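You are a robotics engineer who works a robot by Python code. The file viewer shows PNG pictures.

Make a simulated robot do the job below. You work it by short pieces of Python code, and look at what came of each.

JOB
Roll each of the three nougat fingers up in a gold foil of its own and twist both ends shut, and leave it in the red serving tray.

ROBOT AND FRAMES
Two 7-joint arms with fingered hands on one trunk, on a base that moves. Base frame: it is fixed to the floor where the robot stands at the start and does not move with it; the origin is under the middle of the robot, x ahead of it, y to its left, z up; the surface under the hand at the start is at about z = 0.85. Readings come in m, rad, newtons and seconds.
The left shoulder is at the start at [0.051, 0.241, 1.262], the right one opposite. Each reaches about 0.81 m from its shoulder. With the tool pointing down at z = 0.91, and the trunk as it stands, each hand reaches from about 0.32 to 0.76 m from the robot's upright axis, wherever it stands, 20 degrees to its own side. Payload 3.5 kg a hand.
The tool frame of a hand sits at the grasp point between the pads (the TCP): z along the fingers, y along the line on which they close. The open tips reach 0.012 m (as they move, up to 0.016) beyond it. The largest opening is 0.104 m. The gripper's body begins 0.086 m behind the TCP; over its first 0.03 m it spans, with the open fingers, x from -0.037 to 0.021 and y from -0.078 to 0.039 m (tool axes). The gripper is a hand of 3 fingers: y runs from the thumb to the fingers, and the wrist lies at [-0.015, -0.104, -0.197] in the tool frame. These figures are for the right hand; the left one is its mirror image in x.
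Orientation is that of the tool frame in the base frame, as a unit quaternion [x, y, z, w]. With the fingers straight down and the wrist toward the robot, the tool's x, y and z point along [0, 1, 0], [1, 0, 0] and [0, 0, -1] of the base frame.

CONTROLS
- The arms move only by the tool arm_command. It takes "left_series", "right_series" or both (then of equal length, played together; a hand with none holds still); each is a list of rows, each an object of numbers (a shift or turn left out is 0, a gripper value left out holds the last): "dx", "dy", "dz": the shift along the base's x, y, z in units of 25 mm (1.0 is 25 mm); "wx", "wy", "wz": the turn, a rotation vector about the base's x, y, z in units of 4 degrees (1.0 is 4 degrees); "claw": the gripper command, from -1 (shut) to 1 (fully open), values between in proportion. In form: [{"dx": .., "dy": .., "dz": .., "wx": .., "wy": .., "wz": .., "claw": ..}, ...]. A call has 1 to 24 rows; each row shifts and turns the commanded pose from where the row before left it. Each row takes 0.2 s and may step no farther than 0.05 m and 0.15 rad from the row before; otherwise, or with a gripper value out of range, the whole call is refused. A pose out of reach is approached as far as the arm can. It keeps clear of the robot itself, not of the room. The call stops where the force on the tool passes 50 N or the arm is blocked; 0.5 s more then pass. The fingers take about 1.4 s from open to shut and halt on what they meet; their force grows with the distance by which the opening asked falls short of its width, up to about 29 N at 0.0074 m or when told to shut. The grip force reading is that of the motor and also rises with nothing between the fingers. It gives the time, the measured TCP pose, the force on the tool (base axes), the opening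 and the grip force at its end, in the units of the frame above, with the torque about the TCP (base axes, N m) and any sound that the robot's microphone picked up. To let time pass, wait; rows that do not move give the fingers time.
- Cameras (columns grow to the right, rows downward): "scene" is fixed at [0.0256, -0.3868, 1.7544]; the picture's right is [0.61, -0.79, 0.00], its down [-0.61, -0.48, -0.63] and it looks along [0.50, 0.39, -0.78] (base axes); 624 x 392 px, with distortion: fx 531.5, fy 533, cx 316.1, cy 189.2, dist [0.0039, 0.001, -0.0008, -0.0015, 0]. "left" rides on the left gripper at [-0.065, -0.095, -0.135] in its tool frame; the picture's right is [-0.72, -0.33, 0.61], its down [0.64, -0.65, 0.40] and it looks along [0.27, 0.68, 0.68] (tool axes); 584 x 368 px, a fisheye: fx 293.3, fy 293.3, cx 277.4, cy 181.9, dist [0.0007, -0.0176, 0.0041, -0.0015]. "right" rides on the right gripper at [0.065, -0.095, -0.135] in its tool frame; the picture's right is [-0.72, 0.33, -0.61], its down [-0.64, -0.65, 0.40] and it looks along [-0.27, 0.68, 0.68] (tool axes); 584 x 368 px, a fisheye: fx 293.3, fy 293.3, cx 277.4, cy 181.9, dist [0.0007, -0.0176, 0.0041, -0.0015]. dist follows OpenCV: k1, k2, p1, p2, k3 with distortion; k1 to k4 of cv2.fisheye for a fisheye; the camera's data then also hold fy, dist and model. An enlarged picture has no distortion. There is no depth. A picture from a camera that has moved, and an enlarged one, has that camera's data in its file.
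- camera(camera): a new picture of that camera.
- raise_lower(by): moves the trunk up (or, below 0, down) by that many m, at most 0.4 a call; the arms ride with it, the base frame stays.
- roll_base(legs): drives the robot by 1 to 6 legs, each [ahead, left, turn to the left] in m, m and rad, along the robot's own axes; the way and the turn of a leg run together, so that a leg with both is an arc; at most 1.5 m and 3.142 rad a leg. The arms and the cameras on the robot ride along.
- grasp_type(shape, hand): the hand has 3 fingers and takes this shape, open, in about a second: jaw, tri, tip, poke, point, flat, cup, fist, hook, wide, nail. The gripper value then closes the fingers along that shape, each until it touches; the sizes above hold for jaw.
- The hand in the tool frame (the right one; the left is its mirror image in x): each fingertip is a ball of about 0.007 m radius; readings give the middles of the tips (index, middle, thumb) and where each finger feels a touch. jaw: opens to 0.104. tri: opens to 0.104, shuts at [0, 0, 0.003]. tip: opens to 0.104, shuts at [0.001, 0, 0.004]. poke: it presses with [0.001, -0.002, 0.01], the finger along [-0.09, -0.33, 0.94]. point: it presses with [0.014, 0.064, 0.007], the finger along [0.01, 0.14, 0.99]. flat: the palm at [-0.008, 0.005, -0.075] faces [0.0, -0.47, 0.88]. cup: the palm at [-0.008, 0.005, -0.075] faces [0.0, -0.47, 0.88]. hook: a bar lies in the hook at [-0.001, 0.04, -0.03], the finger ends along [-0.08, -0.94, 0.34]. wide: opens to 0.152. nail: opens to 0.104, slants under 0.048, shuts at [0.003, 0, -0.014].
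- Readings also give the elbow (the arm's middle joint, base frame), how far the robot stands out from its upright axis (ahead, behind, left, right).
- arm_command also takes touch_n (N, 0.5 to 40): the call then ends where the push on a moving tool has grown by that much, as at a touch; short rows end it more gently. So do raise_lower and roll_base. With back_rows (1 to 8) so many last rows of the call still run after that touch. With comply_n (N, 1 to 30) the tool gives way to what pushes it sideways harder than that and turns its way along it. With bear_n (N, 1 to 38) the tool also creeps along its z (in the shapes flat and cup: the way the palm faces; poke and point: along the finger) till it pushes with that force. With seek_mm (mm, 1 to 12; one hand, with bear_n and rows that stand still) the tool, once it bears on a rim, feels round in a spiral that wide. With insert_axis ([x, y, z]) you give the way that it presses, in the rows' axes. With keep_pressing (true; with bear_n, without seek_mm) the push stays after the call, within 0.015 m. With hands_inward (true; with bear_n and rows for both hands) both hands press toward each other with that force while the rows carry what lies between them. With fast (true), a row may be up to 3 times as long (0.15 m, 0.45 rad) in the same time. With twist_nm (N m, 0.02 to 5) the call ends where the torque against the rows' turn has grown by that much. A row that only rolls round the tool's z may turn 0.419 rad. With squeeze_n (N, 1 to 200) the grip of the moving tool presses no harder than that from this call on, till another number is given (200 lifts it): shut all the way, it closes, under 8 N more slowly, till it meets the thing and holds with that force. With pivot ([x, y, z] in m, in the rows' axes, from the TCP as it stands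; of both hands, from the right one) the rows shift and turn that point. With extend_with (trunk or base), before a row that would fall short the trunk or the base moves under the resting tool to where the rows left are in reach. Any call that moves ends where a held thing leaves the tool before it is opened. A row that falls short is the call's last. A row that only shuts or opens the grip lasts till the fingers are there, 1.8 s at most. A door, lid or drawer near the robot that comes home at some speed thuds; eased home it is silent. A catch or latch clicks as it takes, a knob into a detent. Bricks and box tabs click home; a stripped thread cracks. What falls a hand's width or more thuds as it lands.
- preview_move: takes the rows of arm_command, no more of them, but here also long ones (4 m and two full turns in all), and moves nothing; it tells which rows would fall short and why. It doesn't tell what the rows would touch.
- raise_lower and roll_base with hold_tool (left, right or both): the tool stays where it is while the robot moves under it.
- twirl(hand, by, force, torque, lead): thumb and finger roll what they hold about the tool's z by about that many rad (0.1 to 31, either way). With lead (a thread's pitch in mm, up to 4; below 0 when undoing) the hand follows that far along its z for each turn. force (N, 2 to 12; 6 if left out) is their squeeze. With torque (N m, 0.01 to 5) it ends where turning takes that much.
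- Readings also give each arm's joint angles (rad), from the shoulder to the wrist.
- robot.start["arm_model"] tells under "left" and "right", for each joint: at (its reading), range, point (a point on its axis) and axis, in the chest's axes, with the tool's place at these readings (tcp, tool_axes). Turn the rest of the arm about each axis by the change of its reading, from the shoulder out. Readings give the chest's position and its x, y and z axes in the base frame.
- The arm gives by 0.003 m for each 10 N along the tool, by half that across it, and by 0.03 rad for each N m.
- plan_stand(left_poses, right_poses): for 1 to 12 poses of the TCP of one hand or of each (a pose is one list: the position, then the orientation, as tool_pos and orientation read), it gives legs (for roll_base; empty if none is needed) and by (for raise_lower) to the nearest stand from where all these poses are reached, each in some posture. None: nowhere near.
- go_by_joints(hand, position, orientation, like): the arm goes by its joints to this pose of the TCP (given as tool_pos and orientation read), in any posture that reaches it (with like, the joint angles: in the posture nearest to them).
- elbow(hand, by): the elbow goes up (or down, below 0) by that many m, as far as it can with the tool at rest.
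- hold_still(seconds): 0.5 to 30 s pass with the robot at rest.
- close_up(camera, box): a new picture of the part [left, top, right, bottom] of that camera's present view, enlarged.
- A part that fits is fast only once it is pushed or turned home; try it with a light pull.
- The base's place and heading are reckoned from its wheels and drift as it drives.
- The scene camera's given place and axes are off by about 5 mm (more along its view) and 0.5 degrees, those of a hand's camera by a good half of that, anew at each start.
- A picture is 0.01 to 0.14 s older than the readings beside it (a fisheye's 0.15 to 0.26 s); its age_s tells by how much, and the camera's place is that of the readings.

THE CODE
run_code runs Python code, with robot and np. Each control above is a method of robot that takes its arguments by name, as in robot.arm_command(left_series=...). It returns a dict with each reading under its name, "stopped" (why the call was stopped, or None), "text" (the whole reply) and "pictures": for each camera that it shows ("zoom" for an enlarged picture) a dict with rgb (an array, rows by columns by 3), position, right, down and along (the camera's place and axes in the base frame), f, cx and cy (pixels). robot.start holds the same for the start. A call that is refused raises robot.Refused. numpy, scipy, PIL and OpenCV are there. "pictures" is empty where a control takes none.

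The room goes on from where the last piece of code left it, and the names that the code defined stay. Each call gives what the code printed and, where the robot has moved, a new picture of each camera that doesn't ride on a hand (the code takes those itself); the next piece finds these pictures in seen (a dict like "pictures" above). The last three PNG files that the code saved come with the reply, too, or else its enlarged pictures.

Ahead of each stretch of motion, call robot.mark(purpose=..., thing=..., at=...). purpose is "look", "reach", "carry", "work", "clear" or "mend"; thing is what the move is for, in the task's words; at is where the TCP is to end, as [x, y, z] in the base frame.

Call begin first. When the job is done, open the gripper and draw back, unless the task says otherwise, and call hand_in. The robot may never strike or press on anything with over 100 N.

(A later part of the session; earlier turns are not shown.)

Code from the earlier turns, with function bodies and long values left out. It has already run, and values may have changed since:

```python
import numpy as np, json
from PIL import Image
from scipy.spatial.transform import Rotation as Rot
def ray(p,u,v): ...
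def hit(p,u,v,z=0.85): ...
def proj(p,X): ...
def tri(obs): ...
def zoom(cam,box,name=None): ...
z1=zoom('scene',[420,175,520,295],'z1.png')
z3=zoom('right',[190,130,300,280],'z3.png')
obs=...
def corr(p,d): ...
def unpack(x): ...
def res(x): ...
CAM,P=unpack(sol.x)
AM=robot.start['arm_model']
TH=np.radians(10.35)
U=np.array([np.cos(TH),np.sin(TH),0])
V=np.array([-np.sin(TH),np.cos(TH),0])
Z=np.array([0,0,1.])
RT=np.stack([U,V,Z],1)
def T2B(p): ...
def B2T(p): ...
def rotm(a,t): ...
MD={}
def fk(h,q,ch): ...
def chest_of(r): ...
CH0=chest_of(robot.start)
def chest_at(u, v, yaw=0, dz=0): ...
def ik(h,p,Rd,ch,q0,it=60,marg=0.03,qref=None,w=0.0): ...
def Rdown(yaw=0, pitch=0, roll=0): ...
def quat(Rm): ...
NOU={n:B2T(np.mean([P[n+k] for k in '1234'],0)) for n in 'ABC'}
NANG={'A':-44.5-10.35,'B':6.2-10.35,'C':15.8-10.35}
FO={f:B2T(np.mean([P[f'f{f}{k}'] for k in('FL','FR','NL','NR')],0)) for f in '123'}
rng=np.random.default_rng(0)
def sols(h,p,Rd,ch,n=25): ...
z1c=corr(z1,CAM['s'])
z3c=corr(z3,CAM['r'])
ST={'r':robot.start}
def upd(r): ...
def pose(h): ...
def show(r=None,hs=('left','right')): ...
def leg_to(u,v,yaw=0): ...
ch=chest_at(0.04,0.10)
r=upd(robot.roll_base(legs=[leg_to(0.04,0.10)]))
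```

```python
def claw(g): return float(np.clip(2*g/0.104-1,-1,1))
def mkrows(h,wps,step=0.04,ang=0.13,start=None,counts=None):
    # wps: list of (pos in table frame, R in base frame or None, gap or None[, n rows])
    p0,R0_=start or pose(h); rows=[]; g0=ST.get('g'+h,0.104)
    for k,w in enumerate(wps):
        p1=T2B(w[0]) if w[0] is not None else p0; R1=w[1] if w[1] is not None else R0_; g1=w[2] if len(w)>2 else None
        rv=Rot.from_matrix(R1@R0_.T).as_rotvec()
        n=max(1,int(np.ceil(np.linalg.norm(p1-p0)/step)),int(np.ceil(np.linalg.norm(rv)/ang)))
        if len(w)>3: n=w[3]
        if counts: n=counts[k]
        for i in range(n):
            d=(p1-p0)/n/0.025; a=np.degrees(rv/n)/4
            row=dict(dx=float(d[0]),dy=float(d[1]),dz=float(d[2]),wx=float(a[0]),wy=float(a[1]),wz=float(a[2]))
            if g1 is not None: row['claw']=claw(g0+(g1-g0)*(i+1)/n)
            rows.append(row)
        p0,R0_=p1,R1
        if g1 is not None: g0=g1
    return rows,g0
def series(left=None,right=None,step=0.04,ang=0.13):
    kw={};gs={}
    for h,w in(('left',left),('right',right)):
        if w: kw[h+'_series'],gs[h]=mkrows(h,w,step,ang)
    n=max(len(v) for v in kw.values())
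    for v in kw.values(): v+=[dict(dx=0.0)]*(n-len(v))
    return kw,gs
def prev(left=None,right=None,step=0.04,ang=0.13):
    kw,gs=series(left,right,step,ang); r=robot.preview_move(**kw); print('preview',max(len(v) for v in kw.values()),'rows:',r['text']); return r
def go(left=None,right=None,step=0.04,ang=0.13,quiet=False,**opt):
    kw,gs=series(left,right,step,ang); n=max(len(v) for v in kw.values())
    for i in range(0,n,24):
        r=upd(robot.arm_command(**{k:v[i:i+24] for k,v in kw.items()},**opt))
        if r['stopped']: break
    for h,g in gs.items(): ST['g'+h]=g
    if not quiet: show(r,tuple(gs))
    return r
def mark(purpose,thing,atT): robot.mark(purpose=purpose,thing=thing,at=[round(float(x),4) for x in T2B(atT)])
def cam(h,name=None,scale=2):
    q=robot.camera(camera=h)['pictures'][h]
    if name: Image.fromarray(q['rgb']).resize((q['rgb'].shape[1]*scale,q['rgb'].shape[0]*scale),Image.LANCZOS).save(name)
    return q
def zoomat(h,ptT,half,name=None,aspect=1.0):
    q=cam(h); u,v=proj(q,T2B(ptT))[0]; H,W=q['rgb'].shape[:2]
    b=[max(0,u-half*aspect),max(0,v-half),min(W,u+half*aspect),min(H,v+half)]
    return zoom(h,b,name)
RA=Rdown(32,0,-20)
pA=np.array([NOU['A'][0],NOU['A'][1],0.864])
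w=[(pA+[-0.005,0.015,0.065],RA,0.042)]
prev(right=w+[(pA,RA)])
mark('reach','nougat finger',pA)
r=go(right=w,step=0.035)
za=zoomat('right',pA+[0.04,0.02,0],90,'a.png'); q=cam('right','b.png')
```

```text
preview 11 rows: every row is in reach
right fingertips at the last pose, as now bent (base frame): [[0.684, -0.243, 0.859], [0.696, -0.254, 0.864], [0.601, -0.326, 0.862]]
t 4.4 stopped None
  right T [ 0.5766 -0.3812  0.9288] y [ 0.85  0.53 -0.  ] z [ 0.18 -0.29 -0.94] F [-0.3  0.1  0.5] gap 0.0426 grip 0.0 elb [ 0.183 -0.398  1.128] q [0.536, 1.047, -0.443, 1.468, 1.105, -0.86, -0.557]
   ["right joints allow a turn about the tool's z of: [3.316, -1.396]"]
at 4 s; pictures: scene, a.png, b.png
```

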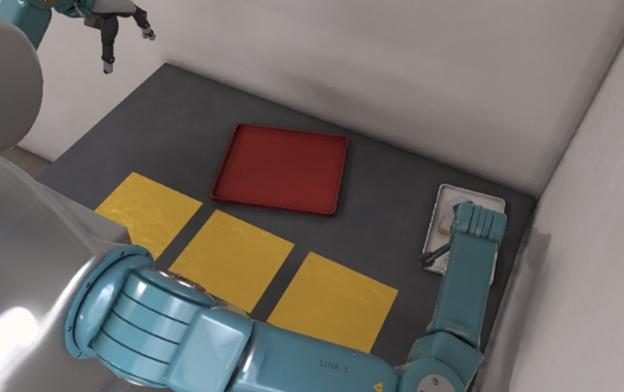

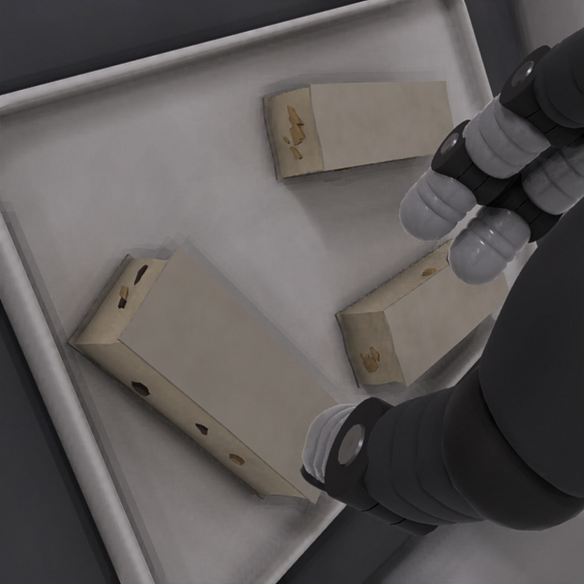

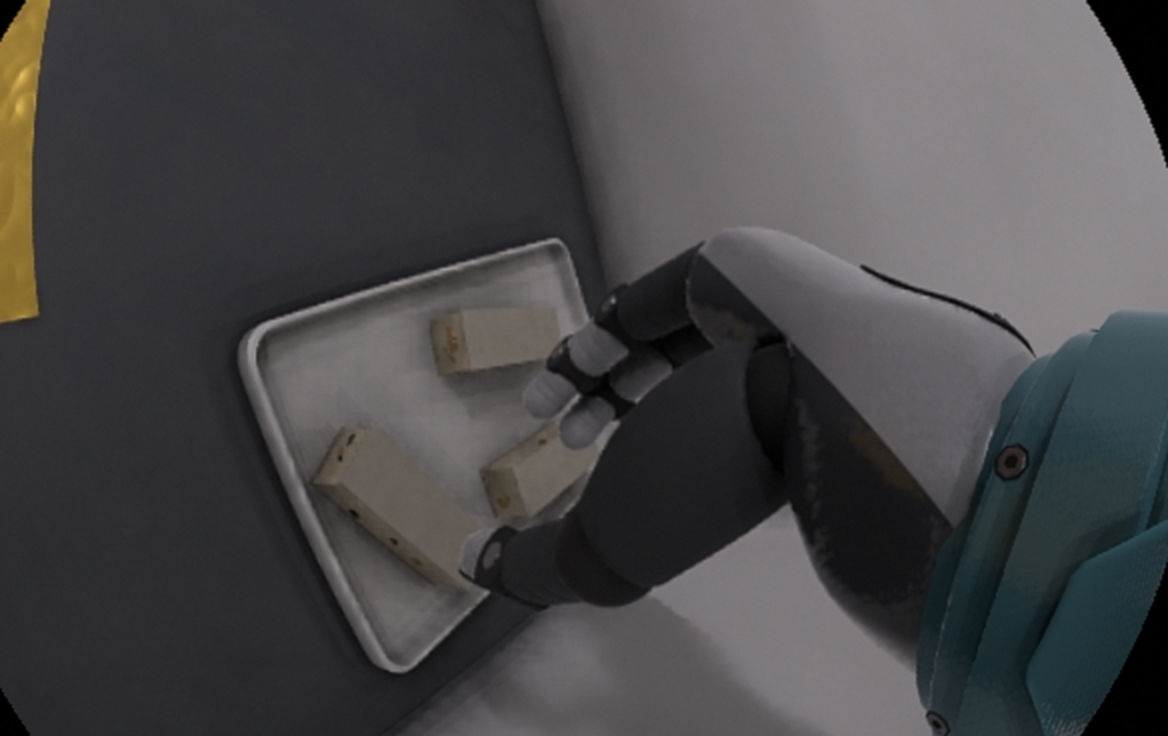

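```python
CT={}
for h,k in(('left','l'),('right','r')):
    Rm=Rot.from_quat(robot.start[h+'_orientation']).as_matrix(); CT[h]=np.r_[Rm.T@CAM[k][:3],Rm.T@CAM[k][3:]]
def hc(h,p,r=None):
    Rm=Rot.from_quat((r or ST['r'])[h+'_orientation']).as_matrix(); return corr(p,np.r_[Rm@CT[h][:3],Rm@CT[h][3:]])
zac=hc('right',za)
pts={'A1':(186,240),'A4':(119,339),'A3':(316,503),'B4':(310,84),'B3':(324,170),'B1':(445,81),'C4':(383,311),'C3':(406,386)}
for n,(u,v) in pts.items():
    X,e=tri([(zac,u,v)]+[(corr(pp,CAM[c]),a,b) for c,pp,a,b in obs[n]])
    print(n,B2T(P[n]),B2T(hit(zac,u,v,0.867)),B2T(hit(zac,u,v,0.871)),B2T(X),e)
# height: vertical edges
for n,(t,b) in {'A1':((186,240),(128,255)),'A4':((119,339),(69,344)),'A3':((316,503),(263,497)),'B4':((310,84),(263,97)),'B3':((324,170),(278,181)),'C4':((383,311),(335,313)),'C3':((406,386),(360,387))}.items():
    Bt=hit(zac,*b,0.851); hs=np.linspace(0.01,0.03,201); e=[np.linalg.norm(proj(zac,Bt+[0,0,x])[0]-t) for x in hs]; print(n,B2T(Bt),hs[np.argmin(e)],min(e).round(1))
pp,Rm=pose('right')
print([proj(zac,pp+Rm@np.array(t))[0].round(1) for t in ST['r']['right_fingertips']],ST['r']['right_fingertips'])
```

```text
A1 [ 0.5714 -0.3587  0.8669] [ 0.5747 -0.3579  0.867 ] [ 0.5714 -0.3575  0.871 ] [ 0.5704 -0.3579  0.8699] [0.0016, 0.0012, 0.0006]
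A4 [ 0.5495 -0.374   0.8669] [ 0.5507 -0.3745  0.867 ] [ 0.5481 -0.3737  0.871 ] [ 0.5497 -0.374   0.8673] [0.0008, 0.0004, 0.0004]
A3 [ 0.594  -0.4354  0.8669] [ 0.5959 -0.4366  0.867 ] [ 0.5922 -0.4343  0.871 ] [ 0.5933 -0.435   0.8686] [0.0009, 0.0006, 0.0006]
B4 [ 0.6299 -0.3253  0.8669] [ 0.6324 -0.3241  0.867 ] [ 0.6278 -0.3245  0.871 ] [ 0.6281 -0.3248  0.8696] [0.0009, 0.0015, 0.0007]
B3 [ 0.6285 -0.3498  0.8669] [ 0.6298 -0.3501  0.867 ] [ 0.6252 -0.3499  0.871 ] [ 0.6277 -0.3497  0.8684] [0.0004, 0.0002, 0.0005]
B1 [ 0.7032 -0.3302  0.8669] [ 0.7076 -0.3296  0.867 ] [ 0.7012 -0.3299  0.871 ] [ 0.7002 -0.3297  0.8706] [0.0009, 0.0015, 0.0011]
C4 [ 0.6394 -0.3975  0.8669] [ 0.6418 -0.3977  0.867 ] [ 0.6369 -0.3964  0.871 ] [ 0.639  -0.3972  0.8681] [0.0009, 0.0009, 0.0006]
C3 [ 0.6424 -0.4229  0.8669] [ 0.6445 -0.4234  0.867 ] [ 0.6396 -0.4214  0.871 ] [ 0.6415 -0.4224  0.8686] [0.0007, 0.0007, 0.0004]
A1 [ 0.5693 -0.3587  0.851 ] 0.0224 6.2
A4 [ 0.5487 -0.3743  0.851 ] 0.018799999999999997 2.0
A3 [ 0.5924 -0.4342  0.851 ] 0.0199 1.1
B4 [ 0.6283 -0.3244  0.851 ] 0.0195 0.1
B3 [ 0.6263 -0.3505  0.851 ] 0.019 1.9
C4 [ 0.6375 -0.3961  0.851 ] 0.0195 1.5
C3 [ 0.6411 -0.4222  0.851 ] 0.0187 0.6
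[array([425.7, 213.3]), array([484.5, 258.3]), array([350.8, 441.7])] [[0.0064, 0.0269, 0.004], [-0.0112, 0.0266, 0.0021], [0.0, -0.0289, 0.003]]
at 4 s; pictures: none, as the robot has not moved
```

```python
RA=Rdown(34,0,-20)
pA=np.array([0.5815,-0.3955,0.865])
r=go(right=[(pA+[0,0,0.015],RA,0.042)],step=0.025,quiet=True)
r=go(right=[(pA,RA)],step=0.008,touch_n=3)
r=upd(robot.arm_command(right_series=[dict(claw=-1)],squeeze_n=8)); ST['gright']=0; show(r,['right']); print(r['right_fingertips'])
mark('carry','nougat finger',[0.375,-0.207,0.865])
r=go(right=[(pA+[-0.005,0.012,0.04],RA)],step=0.02)
za=zoomat('right',B2T(pose('right')[0]),90,'a.png')
```

```text
t 6.3 stopped stopped in row 1 (right hand): the force on the tool changed by as much as was asked; the commanded pose now lies on the row's line, as far along as the tool got
  right T [ 0.5832 -0.3949  0.8891] y [0.83 0.56 0.02] z [ 0.21 -0.28 -0.94] F [-0.4  0.6  4.6] gap 0.0418 grip 0.1 elb [ 0.19  -0.388  1.114] q [0.532, 0.977, -0.45, 1.288, 1.216, -0.766, -0.798]
   ['right_touch: [[0.0102, 0.0307, 0.0123], -, -]', "right joints allow a turn about the tool's z of: [3.142, -1.047]", "stopped in row 1 (right hand): the force on the tool changed by as much as was asked; the commanded pose now lies on the row's line, as far along as the tool got"]
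t 8.4 stopped None
  right T [ 0.5827 -0.3948  0.8891] y [0.83 0.56 0.  ] z [ 0.2  -0.28 -0.94] F [1.5 0.  3. ] gap 0.0 grip 8.3 elb [ 0.188 -0.385  1.112] q [0.539, 0.977, -0.457, 1.29, 1.203, -0.777, -0.784]
   ["right joints allow a turn about the tool's z of: [3.142, -1.047]"]
[[0.006, 0.0055, 0.0035], [-0.0107, 0.0024, 0.0041], [0.0002, -0.0035, 0.0022]]
t 9.2 stopped None
  right T [ 0.5766 -0.3858  0.9033] y [ 0.83  0.56 -0.  ] z [ 0.19 -0.28 -0.94] F [-0.4  0.3  0.5] gap 0.0 grip 7.7 elb [ 0.182 -0.392  1.12 ] q [0.522, 1.011, -0.452, 1.382, 1.159, -0.81, -0.679]
   ["right joints allow a turn about the tool's z of: [3.316, -1.222]"]
at 9 s; pictures: scene, a.png
```

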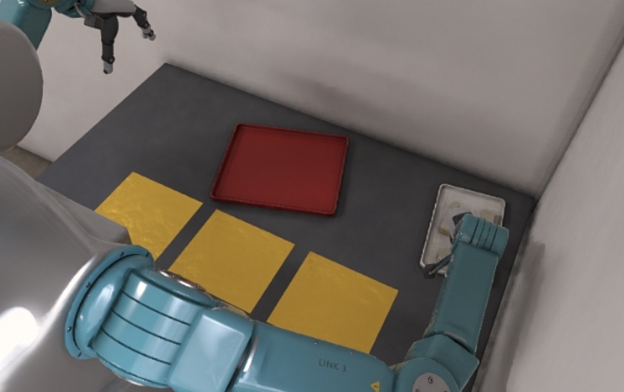

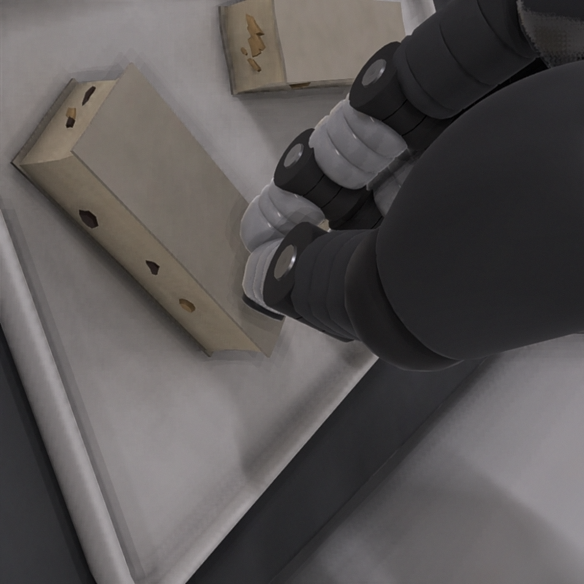

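```python
zbc=hc('right',za)
for n,a,b in [('A1',(186,240),(133,63)),('A4',(119,339),(73,151)),('A3',(316,503),(269,356)),('a4',(69,344),(12,162)),('a3',(263,497),(210,356)),('b3',(278,181),(232,96)),('B3',(324,170),(286,85))]:
    X,e=tri([(zac,*a),(zbc,*b)]); print(n,B2T(X),e,B2T(hit(zbc,*b,0.8695 if n[0].isupper() else 0.851)))
print(ST['r']['text'])
q=cam('right','b.png')
zs=zoom('scene',[410,185,520,295],'c.png')
zl=zoomat('left',[0.6,-0.39,0.88],35,'d.png')
```

```text
A1 [ 0.5087 -0.3475  0.942 ] [0.005, 0.005] [ 0.5744 -0.3379  0.8695]
A4 [ 0.492  -0.3553  0.9487] [0.0046, 0.0046] [ 0.5528 -0.3542  0.8695]
A3 [ 0.5176 -0.386   0.9449] [0.0058, 0.0058] [ 0.5992 -0.4154  0.8695]
a4 [ 0.4889 -0.3548  0.9443] [0.0045, 0.0045] [ 0.5517 -0.354   0.851 ]
a3 [ 0.5156 -0.3849  0.9372] [0.0055, 0.0055] [ 0.5977 -0.415   0.851 ]
b3 [ 0.6123 -0.3496  0.8646] [0.0002, 0.0002] [ 0.6286 -0.3492  0.851 ]
B3 [ 0.6122 -0.3494  0.8825] [0.0001, 0.0001] [ 0.6304 -0.3494  0.8695]
time: 9.2
left_tool_pos: [0.4777, 0.4118, 1.1293]
left_orientation: [0.642, 0.767, 0.0, 0.0]
left_ft_force: [0.2, -0.3, 0.3]
left_moment: [-0.01, 0.01, 0.0]
left_finger_gap: 0.1039
left_grip_force: 0.2
left_shape: jaw
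left_fingertips: [[-0.0055, 0.0584, 0.0026], [0.0112, 0.0593, 0.0045], [0.0001, -0.0588, 0.0023]]
left_joint angles: [0.983, 0.496, -0.4, 2.028, 0.613, -2.005, 0.607]
left_elbow: [0.2306, 0.5192, 1.1163]
right_tool_pos: [0.6365, -0.2759, 0.9033]
right_orientation: [0.384, 0.907, -0.068, 0.158]
right_ft_force: [-0.4, 0.2, 0.5]
right_moment: [0.04, -0.03, -0.02]
right_finger_gap: 0.0
right_grip_force: 7.7
right_shape: jaw
right_fingertips: [[0.006, 0.0055, 0.0035], [-0.0112, 0.0017, 0.0032], [-0.0002, -0.0036, 0.0028]]
right_joint angles: [0.522, 1.011, -0.452, 1.382, 1.159, -0.81, -0.679]
right_elbow: [0.2492, -0.3531, 1.1196]
right joints allow a turn about the tool's z of: [3.316, -1.222]
trunk travel left (down, up): [-0.359, 0.395]
robot x, y, heading: [0.0203, 0.1053, 0.176]
stands out: [0.582, 0.24, 0.446, 0.567]
chest position: [0.0493, 0.1088, 1.2646]
chest axes: [[0.981, 0.1741, -0.0851], [-0.1748, 0.9846, -0.0001], [0.0838, 0.0149, 0.9964]]
Traceback (most recent call last):
  File "code11", line 8, in <module>
    zl=zoomat('left',[0.6,-0.39,0.88],35,'d.png')
  File "code8", line 45, in zoomat
    return zoom(h,b,name)
  File "code2", line 32, in zoom
    r=robot.close_up(camera=cam,box=[int(b) for b in box]); z=r['pictures']['zoom']
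Refused: the op, or a key or number that it needs
at 9 s; pictures: b.png, c.png
```

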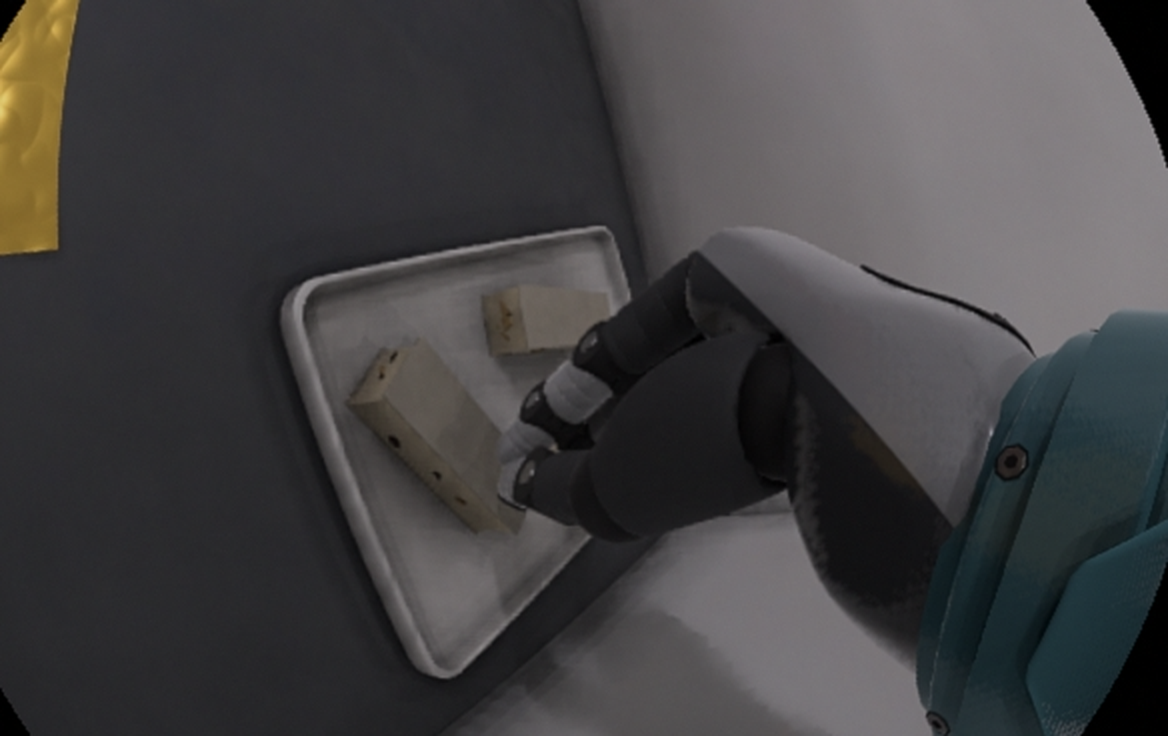

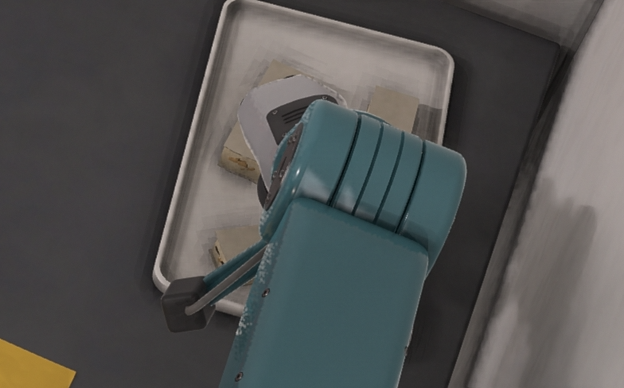

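```python
c4=[B2T(hit(zbc,*b,0.872)) for b in [(133,63),(73,151),(269,356)]]
cA=(c4[0]+c4[2])/2; d=c4[2]-c4[1]; print(cA,np.degrees(np.arctan2(d[1],d[0])),np.linalg.norm(d))
RA=Rdown(35,0,-20)
pA=np.array([cA[0]+0.001,cA[1]+0.001,0.865])
mark('mend','nougat finger',pA)
r=go(right=[(pA+[0,0,0.03],RA,0.047,4)],quiet=True)
r=go(right=[(pA,RA)],step=0.006,touch_n=2.5)
za=zoomat('right',B2T(pose('right')[0]),90,'a.png')
```

```text
[ 0.5841 -0.3762  0.872 ] -52.901492409592045 0.07538826339888141
t 12.4 stopped stopped in row 5 (right hand): the force on the tool changed by as much as was asked; the commanded pose now lies on the row's line, as far along as the tool got
  right T [ 0.5857 -0.3745  0.8685] y [0.82 0.57 0.  ] z [ 0.19 -0.28 -0.94] F [0.3 1.4 0. ] gap 0.0442 grip 0.1 elb [ 0.197 -0.38   1.104] q [0.543, 0.927, -0.483, 1.279, 1.152, -0.763, -0.763]
   ['right_touch: [[0.0097, 0.0322, 0.0124], -, -]', "right joints allow a turn about the tool's z of: [2.967, -1.047]", "stopped in row 5 (right hand): the force on the tool changed by as much as was asked; the commanded pose now lies on the row's line, as far along as the tool got"]
at 12 s; pictures: scene, a.png
```

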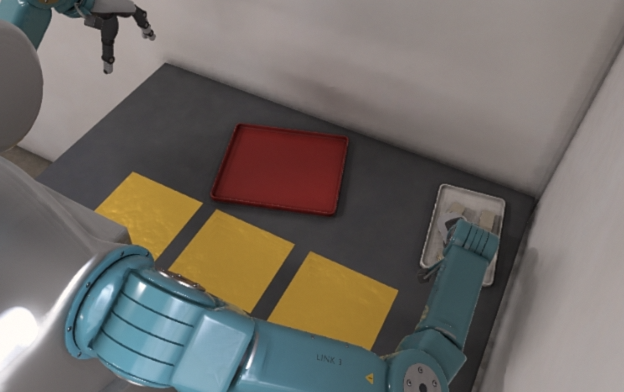

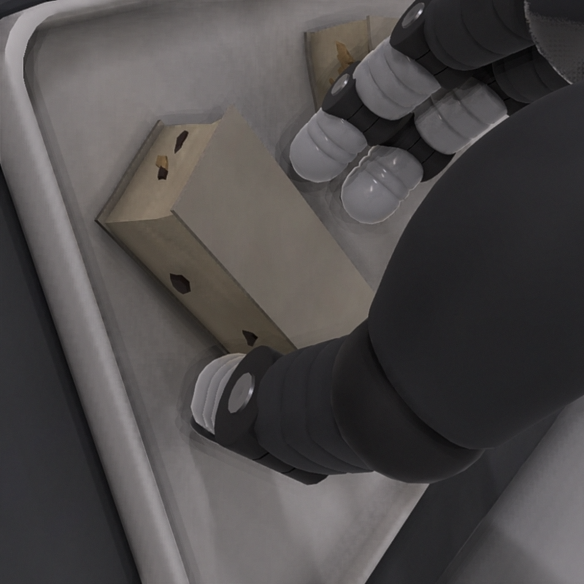

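```python
def grip(h,val=-1,sq=8,dz=0.0,**kw):
    r=upd(robot.arm_command(**{h+'_series':[dict(dz=dz/0.025,claw=val)]},squeeze_n=sq,**kw)); ST['g'+h]=(val+1)*0.052; show(r,[h]); return r
r=grip('right',dz=0.0005)
print(r['right_fingertips'])
if r['right_finger_gap']>0.018:
    mark('carry','nougat finger',[0.375,-0.207,0.866])
    r=go(right=[(B2T(pose('right')[0])+[-0.006,0.01,0.04],None)],step=0.02)
za=zoomat('right',B2T(pose('right')[0]),90,'a.png')
```

```text
t 14.0 stopped None
  right T [ 0.5853 -0.3748  0.8688] y [ 0.82  0.57 -0.  ] z [ 0.19 -0.28 -0.94] F [-0.1 -0.2  0.9] gap 0.0228 grip 7.7 elb [ 0.194 -0.377  1.103] q [0.543, 0.929, -0.483, 1.283, 1.152, -0.764, -0.759]
   ['right_touch: [[0.0059, 0.0119, 0.0042], [-0.0103, 0.0141, 0.0044], [0.001, -0.0124, 0.0031]]', "right joints allow a turn about the tool's z of: [2.967, -1.047]"]
[[0.0056, 0.0167, 0.0035], [-0.011, 0.0182, 0.0044], [-0.0001, -0.019, 0.0023]]
t 15.1 stopped None
  right T [ 0.5796 -0.3646  0.909 ] y [ 0.82  0.58 -0.  ] z [ 0.19 -0.28 -0.94] F [-0.4  0.4  0. ] gap 0.0225 grip 7.9 elb [ 0.186 -0.389  1.117] q [0.536, 1.0, -0.461, 1.433, 1.126, -0.84, -0.642]
   ['right_touch: [[0.0059, 0.0129, 0.0034], [-0.0103, 0.0135, 0.0037], [0.0008, -0.0129, 0.0031]]', "right joints allow a turn about the tool's z of: [3.316, -1.396]"]
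at 15 s; pictures: scene, a.png
```

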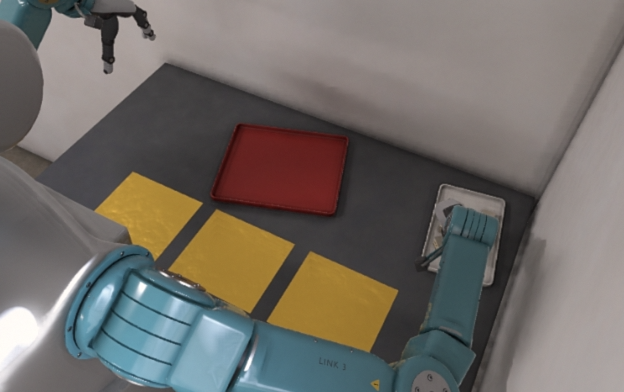

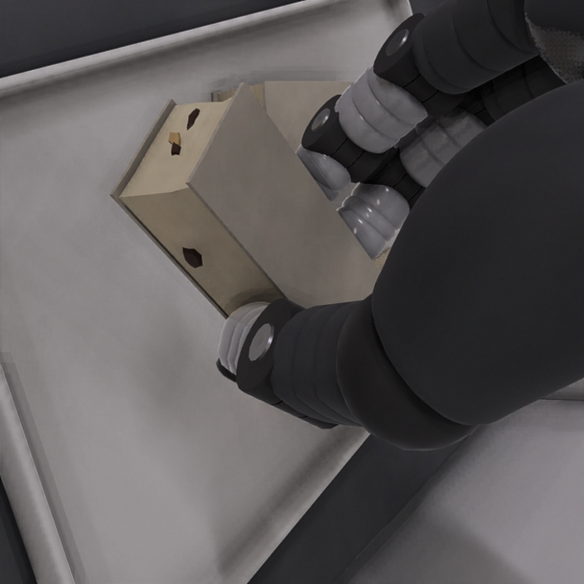

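```python
def toolplane(h,p,u,v,axis,val):
    pp,Rm=pose(h); o,d=ray(p,u,v); o=Rm.T@(o-pp); d=Rm.T@d; return o+d*(val-o[axis])/d[axis]
zc=hc('right',za); Rl=Rdown(0,0,-20)
for n,uv,y in[('A1',(242,84),.0128),('a1',(173,100),.0128),('A4',(187,185),-.0128),('a4',(112,195),-.0128),('nearedge top',(286,298),-.0128),('nearedge bot',(226,318),-.0128),('faredge top',(375,260),.0128)]:
    print(n,B2T(Rl@toolplane('right',zc,*uv,1,y)))
w=[([0.50,-0.29,0.93],Rdown(20,0,-20)),([0.375,-0.207,0.895],Rl)]
prev(right=w+[([0.375,-0.207,0.865],Rl)])
r=go(right=w,step=0.035)
za=zoomat('right',B2T(pose('right')[0])+[0.02,0.04,-0.03],150,'a.png'); q=cam('right','b.png')
```

```text
A1 [0.0128 0.0366 0.0012]
a1 [ 0.0128  0.0365 -0.0175]
A4 [-0.0128  0.0347  0.0008]
a4 [-0.0128  0.0349 -0.0183]
nearedge top [-0.0128  0.0034  0.0034]
nearedge bot [-0.0128 -0.0021 -0.0157]
faredge top [ 0.0128 -0.0158  0.0046]
preview 8 rows: every row is in reach
right fingertips at the last pose, as now bent (base frame): [[0.423, -0.13, 0.859], [0.427, -0.145, 0.865], [0.387, -0.141, 0.862]]
t 17.6 stopped None
  right T [ 0.3741 -0.2072  0.8968] y [ 1.   -0.    0.01] z [ 0.01 -0.34 -0.94] F [ 0.1 -0.6  1. ] gap 0.0221 grip 8.4 elb [ 0.082 -0.359  1.052] q [-0.061, 0.841, -0.471, 2.447, -0.054, -1.567, 0.705]
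   ['right_touch: [[0.0059, 0.0123, 0.0044], [-0.0104, 0.0131, 0.0031], [0.0021, -0.013, 0.0027]]', "right joints allow a turn about the tool's z of: [1.571, -4.712]"]
at 18 s; pictures: scene, a.png, b.png
```

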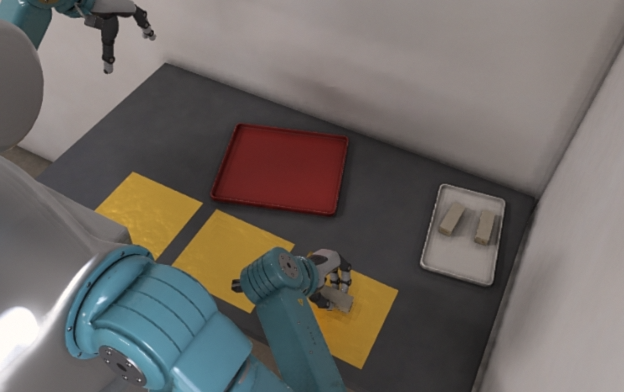

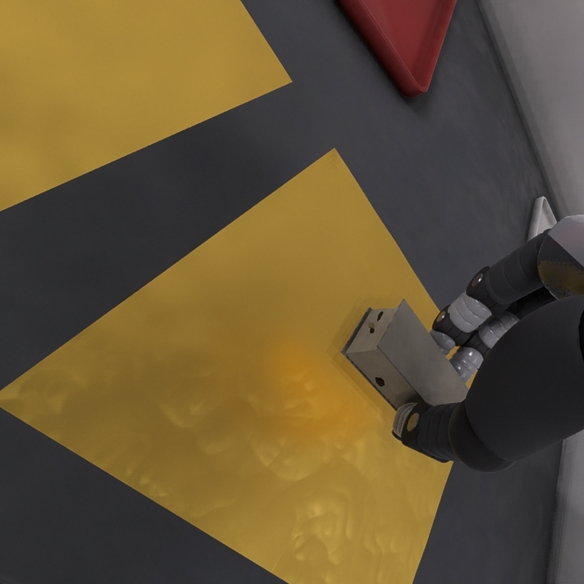

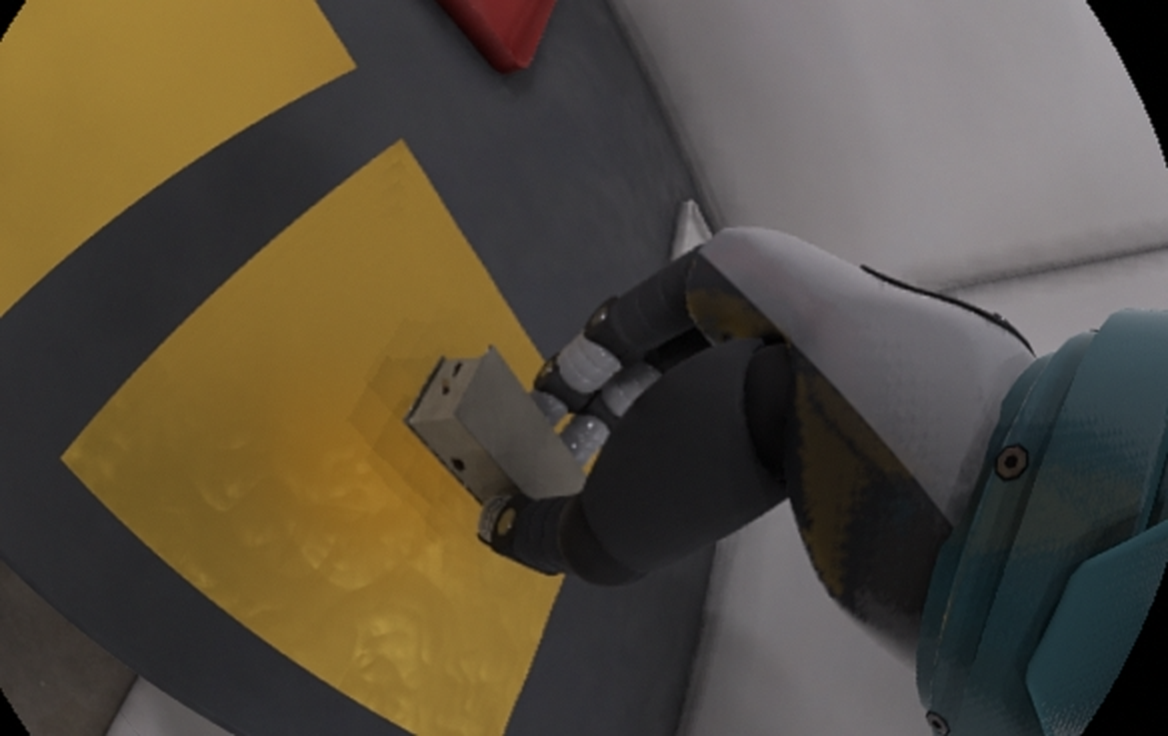

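```python
zc=hc('right',za)
for n,uv in [('f3FL',(335,148)),('f2FR',(292,82))]:
    print(n,B2T(P[n]),B2T(hit(zc,*uv,0.85)),B2T(hit(zc,*uv,0.853)))
qc=hc('right',q); print(B2T(P['f3NL']),B2T(hit(qc,61/2,458/2,0.85)),B2T(hit(qc,61/2,458/2,0.853)))
print('right edge',B2T(hit(zc,413,583,0.85)),B2T(P['f3NR']))
Rl=Rdown(0,0,-23)   # the nougat hangs 3 degrees off level in the hand
r=go(right=[([0.375,-0.2055,0.880],Rl)],step=0.01,quiet=True,touch_n=3)
if not r['stopped']: r=go(right=[([0.375,-0.2055,0.862],Rl)],step=0.004,touch_n=1.5)
else: show()
za=zoomat('right',B2T(pose('right')[0]),90,'a.png')
```

```text
f3FL [ 0.4652 -0.1127  0.849 ] [ 0.462  -0.1137  0.85  ] [ 0.4584 -0.1135  0.853 ]
f2FR [ 0.4649 -0.0771  0.849 ] [ 0.4614 -0.079   0.85  ] [ 0.4577 -0.0794  0.853 ]
[ 0.2958 -0.1125  0.849 ] [ 0.295  -0.1142  0.85  ] [ 0.2947 -0.1139  0.853 ]
right edge [ 0.3226 -0.302   0.85  ] [ 0.2966 -0.3015  0.849 ]
t 20.3 stopped stopped in row 5 (right hand): the force on the tool changed by as much as was asked; the commanded pose now lies on the row's line, as far along as the tool got
  right T [ 0.3747 -0.2068  0.8637] y [1. 0. 0.] z [ 0.   -0.39 -0.92] F [ 0.1 -0.6 -0.3] gap 0.0213 grip 7.9 elb [ 0.08  -0.345  1.038] q [-0.061, 0.789, -0.548, 2.342, -0.166, -1.517, 0.7]
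   ['right_touch: [[0.0063, 0.013, 0.0038], [-0.0108, 0.0128, 0.0035], [0.0, -0.0149, 0.0031]]', "right joints allow a turn about the tool's z of: [1.571, -4.712]", "stopped in row 5 (right hand): the force on the tool changed by as much as was asked; the commanded pose now lies on the row's line, as far along as the tool got"]
at 20 s; pictures: scene, a.png
```

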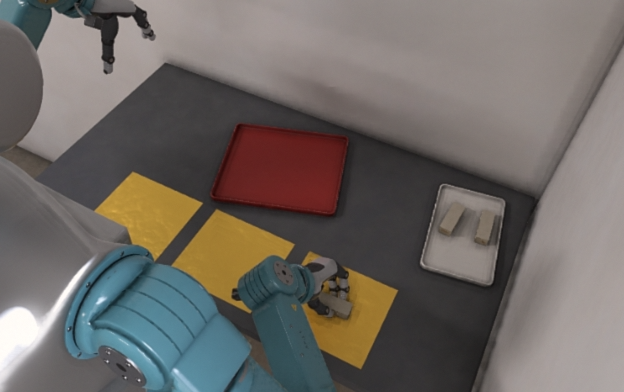

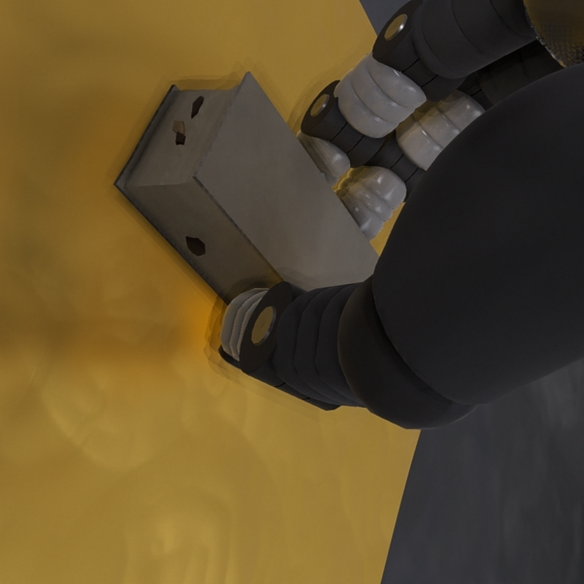

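```python
p0=B2T(pose('right')[0])
mark('clear','nougat finger',p0+[0,0,0.04])
r=go(right=[(p0+[0,0,0.001],None,0.042,3),(p0+[0.003,0.008,0.04],None,0.05,2)],quiet=True)
RB=Rdown(-4,0,0); pB=np.array([0.663,-0.339,0.868])
mark('reach','nougat finger',pB)
w=[([0.52,-0.27,0.93],Rdown(-2,0,-10),0.08),(pB+[0,0,0.042],RB,0.098)]
prev(right=w+[(pB,RB)])
r=go(right=w,step=0.035)
za=zoomat('right',B2T(pose('right')[0])+[0.0,0.0,-0.035],90,'a.png'); zs=zoom('scene',[250,235,410,375],'c.png')
```

```text
preview 12 rows: every row is in reach
right fingertips at the last pose, as now bent (base frame): [[0.743, -0.206, 0.864], [0.745, -0.223, 0.864], [0.679, -0.219, 0.865]]
t 25.2 stopped None
  right T [ 0.6612 -0.3415  0.9102] y [ 1.   -0.07 -0.  ] z [-0. -0. -1.] F [0.3 0.1 0.5] gap 0.0943 grip 0.1 elb [ 0.281 -0.306  1.099] q [0.84, 0.6, -0.316, 1.009, 0.667, -1.049, -0.021]
   ["right joints allow a turn about the tool's z of: [1.396, -0.524]"]
at 25 s; pictures: scene, a.png, c.png
```

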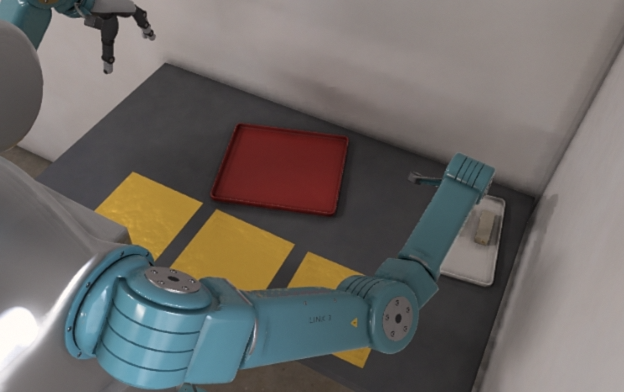

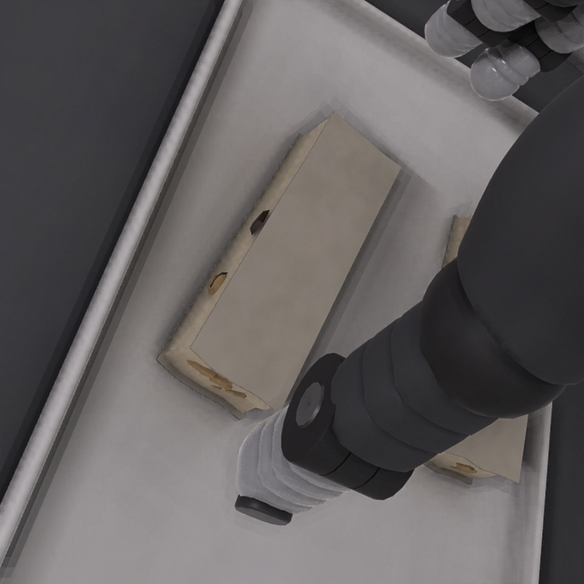

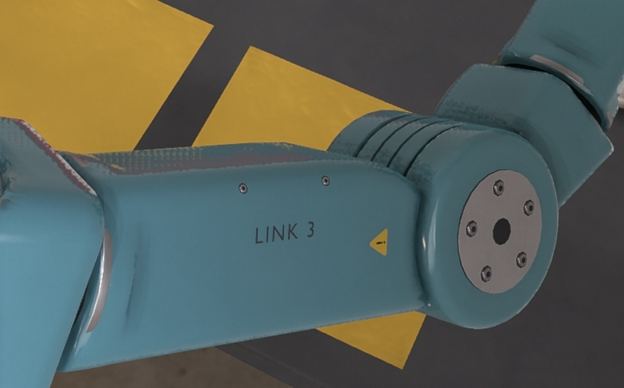

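```python
zc=hc('right',za)
for zz in (0.870,0.873):
    c4=[B2T(hit(zc,*b,zz)) for b in [(334,112),(403,168),(276,412),(190,347)]]
    d=c4[0]+c4[1]-c4[2]-c4[3]; print(c4,np.mean(c4,0),np.degrees(np.arctan2(d[1],d[0])),np.linalg.norm(d)/2)
c4=[B2T(hit(zc,*b,0.872)) for b in [(334,112),(403,168),(276,412),(190,347)]]; cB=np.mean(c4,0); d=c4[0]+c4[1]-c4[2]-c4[3]
RB=Rdown(np.degrees(np.arctan2(d[1],d[0])),0,0)
pB=np.array([cB[0]+0.001,cB[1]+0.0015,0.868])
r=go(right=[(pB+[0,0,0.025],RB),(pB,RB)],step=0.008,touch_n=2.5)
za=zoomat('right',B2T(pose('right')[0]),100,'a.png')
```

```text
[array([ 0.7003, -0.3306,  0.87  ]), array([ 0.6987, -0.3571,  0.87  ]), array([ 0.6237, -0.349 ,  0.87  ]), array([ 0.6266, -0.3243,  0.87  ])] [ 0.6623 -0.3402  0.87  ] -5.533432385418684 0.07467982103149735
[array([ 0.698 , -0.3296,  0.873 ]), array([ 0.6965, -0.3556,  0.873 ]), array([ 0.6228, -0.3477,  0.873 ]), array([ 0.6257, -0.3233,  0.873 ])] [ 0.6608 -0.3391  0.873 ] -5.533432385418695 0.07339699644130675
t 27.4 stopped None
  right T [ 0.6634 -0.3368  0.8678] y [ 1.  -0.1  0. ] z [ 0. -0. -1.] F [0.1 0.8 0.5] gap 0.0949 grip 0.1 elb [ 0.282 -0.29   1.085] q [0.819, 0.548, -0.326, 0.902, 0.632, -0.93, -0.023]
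   ["right joints allow a turn about the tool's z of: [1.222, -0.349]"]
at 27 s; pictures: scene, a.png
```

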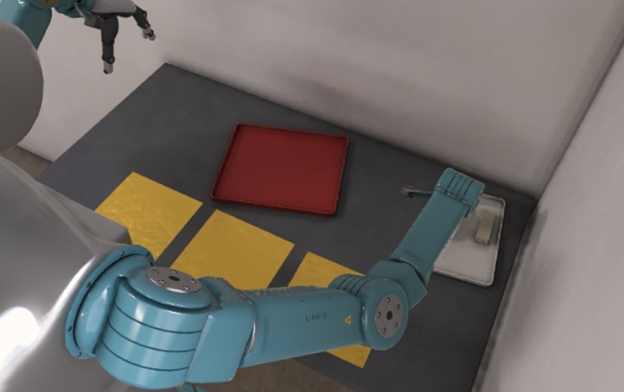

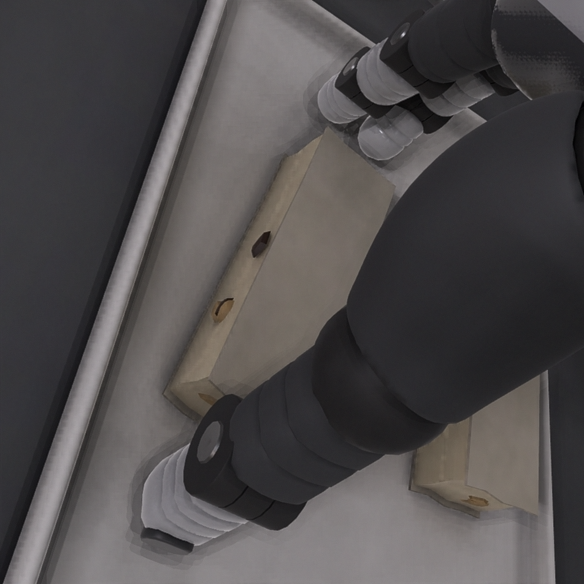

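```python
r=grip('right')
if r['right_finger_gap']>0.065:
    mark('carry','nougat finger',[0.375,0.0175,0.864])
    p0=B2T(pose('right')[0])
    w=[(p0+[-0.005,0.008,0.035],None,None,2),([0.53,-0.17,0.93],Rdown(40)),([0.375,0.0175,0.895],Rdown(90))]
    prev(right=w+[([0.375,0.0175,0.865],None)])
    r=go(right=w,step=0.035)
za=zoomat('right',B2T(pose('right')[0])+[0.0,0.0,-0.02],150,'a.png'); q=cam('right','b.png')
```

```text
t 28.9 stopped None
  right T [ 0.6632 -0.337   0.8678] y [ 1.  -0.1  0. ] z [ 0. -0. -1.] F [ 0.   0.2 -0.1] gap 0.0724 grip 7.4 elb [ 0.282 -0.29   1.085] q [0.817, 0.548, -0.326, 0.902, 0.632, -0.93, -0.023]
   ['right_touch: [[0.0064, 0.0386, 0.0037], [-0.0108, 0.0385, 0.004], [0.0007, -0.0374, 0.003]]', "right joints allow a turn about the tool's z of: [1.222, -0.349]"]
preview 17 rows: every row is in reach
right fingertips at the last pose, as now bent (base frame): [[0.351, 0.128, 0.861], [0.368, 0.131, 0.861], [0.373, 0.044, 0.862]]
t 32.8 stopped None
  right T [0.3736 0.0196 0.897 ] y [-0.  1. -0.] z [ 0. -0. -1.] F [-0.8 -0.2  0. ] gap 0.0705 grip 8.4 elb [ 0.207 -0.291  1.027] q [0.492, 0.578, -0.756, 2.061, 1.108, -1.361, -0.621]
   ['right_touch: [[0.0052, 0.0374, 0.0039], [-0.0112, 0.0375, 0.0031], [-0.0003, -0.037, 0.0029]]', "right joints allow a turn about the tool's z of: [1.92, -3.316]"]
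at 33 s; pictures: scene, a.png, b.png
```

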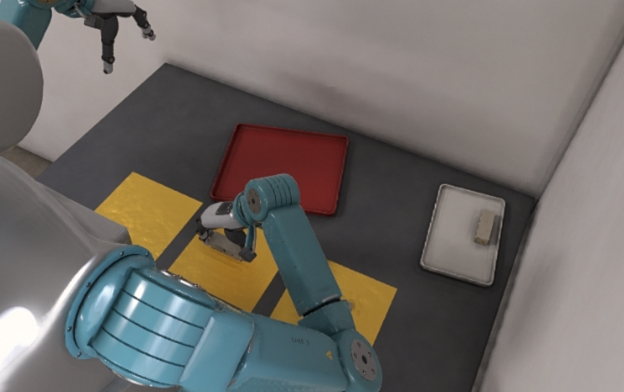

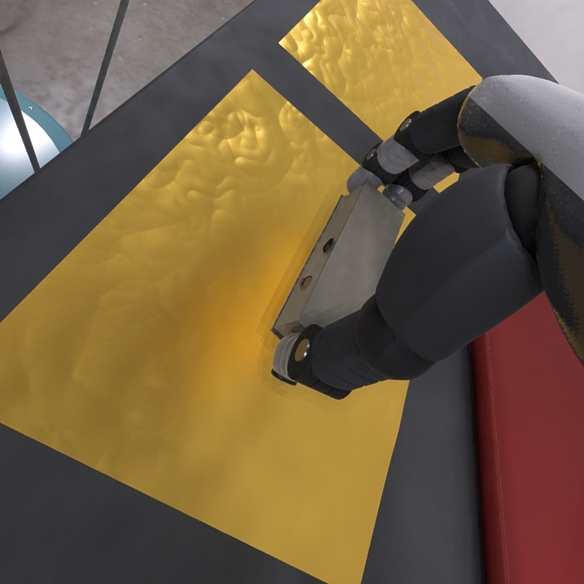

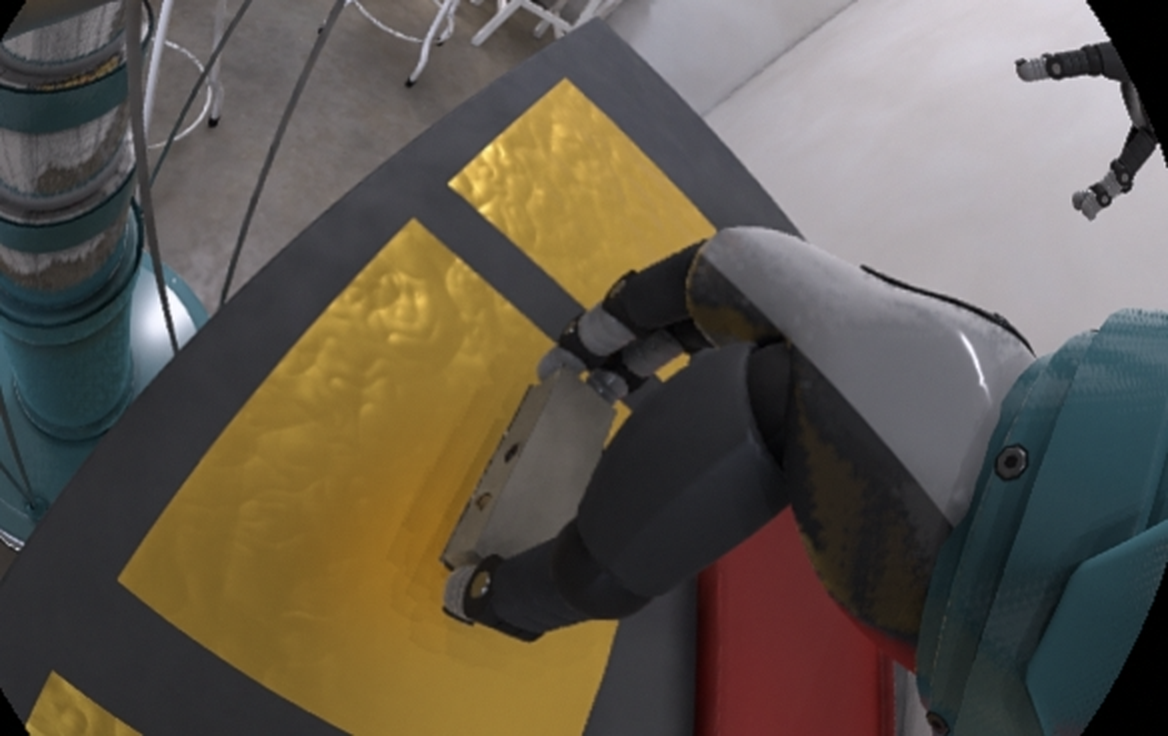

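```python
zc=hc('right',za); qc=hc('right',q)
a=B2T(hit(zc,252,69,0.849)); b=B2T(hit(qc,117/2,579/2,0.849)); c=B2T(hit(zc,360,583,0.849)); d=B2T(hit(zc,409,381,0.849))
print('NL',a,B2T(P['f2NL']),'NR',b,B2T(P['f2NR']),'far edge',c,d)
pp,Rm=pose('right')
n1=B2T(pp+Rm@toolplane('right',zc,272,331,2,0.0145)); n2=B2T(pp+Rm@toolplane('right',zc,342,195,2,0.0145)); print(n1,n2,B2T(pp))
print(toolplane('right',zc,272,331,1,-0.0372),toolplane('right',zc,342,195,1,0.0372),toolplane('right',zc,366,183,1,0.0372),toolplane('right',zc,405,213,1,0.0372))
```

```text
NL [0.2897 0.1127 0.849 ] [0.2964 0.1126 0.849 ] NR [ 0.2935 -0.075   0.849 ] [ 0.2959 -0.078   0.849 ] far edge [ 0.4619 -0.0676  0.849 ] [0.4601 0.0158 0.849 ]
[ 0.3648 -0.0185  0.8826] [0.364  0.0551 0.8824] [0.3736 0.0196 0.897 ]
[ 0.0081 -0.0372  0.0166] [0.0089 0.0372 0.0164] [ 0.0075  0.0372 -0.001 ] [-0.0164  0.0372 -0.0035]
at 33 s; pictures: none, as the robot has not moved
```

```python
r=go(right=[([0.368,0.0185,0.878],Rdown(90.5))],step=0.012,quiet=True,touch_n=3)
if not r['stopped']: r=go(right=[([0.368,0.0185,0.861],None)],step=0.004,touch_n=1.5)
p0=B2T(pose('right')[0])
if p0[2]<0.868:
    mark('clear','nougat finger',p0+[0,0,0.04])
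    r=go(right=[(p0+[0,0,0.001],None,0.092,3),(p0+[0.003,-0.002,0.04],None,0.098,2)],quiet=True)
    RC=Rdown(5.5,0,-15); pC=np.array([0.674,-0.405,0.869])
    mark('reach','nougat finger',pC)
    w=[([0.53,-0.2,0.93],Rdown(40,0,-8)),(pC+[0,0.008,0.04],RC)]
    pr=prev(right=w+[(pC,RC)])
    if 'every row' in pr['text']:
        r=go(right=w,step=0.035)
        za=zoomat('right',B2T(pose('right')[0])+[0.0,0.0,-0.035],90,'a.png')
```

```text
t 35.5 stopped stopped in row 4 (right hand): the force on the tool changed by as much as was asked; the commanded pose now lies on the row's line, as far along as the tool got
  right T [0.3701 0.0192 0.8629] y [-0.01  1.    0.  ] z [ 0.  0. -1.] F [0.1 0.1 0.5] gap 0.0706 grip 8.0 elb [ 0.199 -0.286  1.024] q [0.443, 0.572, -0.787, 1.991, 1.077, -1.286, -0.7]
   ['right_touch: [[0.0059, 0.0364, 0.0038], [-0.0097, 0.0369, 0.0033], [0.0003, -0.0384, 0.0028]]', "right joints allow a turn about the tool's z of: [1.745, -3.316]", "stopped in row 4 (right hand): the force on the tool changed by as much as was asked; the commanded pose now lies on the row's line, as far along as the tool got"]
preview 16 rows: every row is in reach
right fingertips at the last pose, as now bent (base frame): [[0.788, -0.256, 0.863], [0.794, -0.273, 0.868], [0.682, -0.293, 0.866]]
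t 41.2 stopped None
  right T [ 0.6747 -0.3966  0.9072] y [1.  0.1 0. ] z [ 0.03 -0.25 -0.97] F [-0.3  1.2  0.4] gap 0.0978 grip 0.0 elb [ 0.293 -0.307  1.116] q [0.939, 0.613, -0.403, 0.817, 0.649, -0.911, -0.33]
   ["right joints allow a turn about the tool's z of: [1.396, -0.349]"]
at 41 s; pictures: scene, a.png
```

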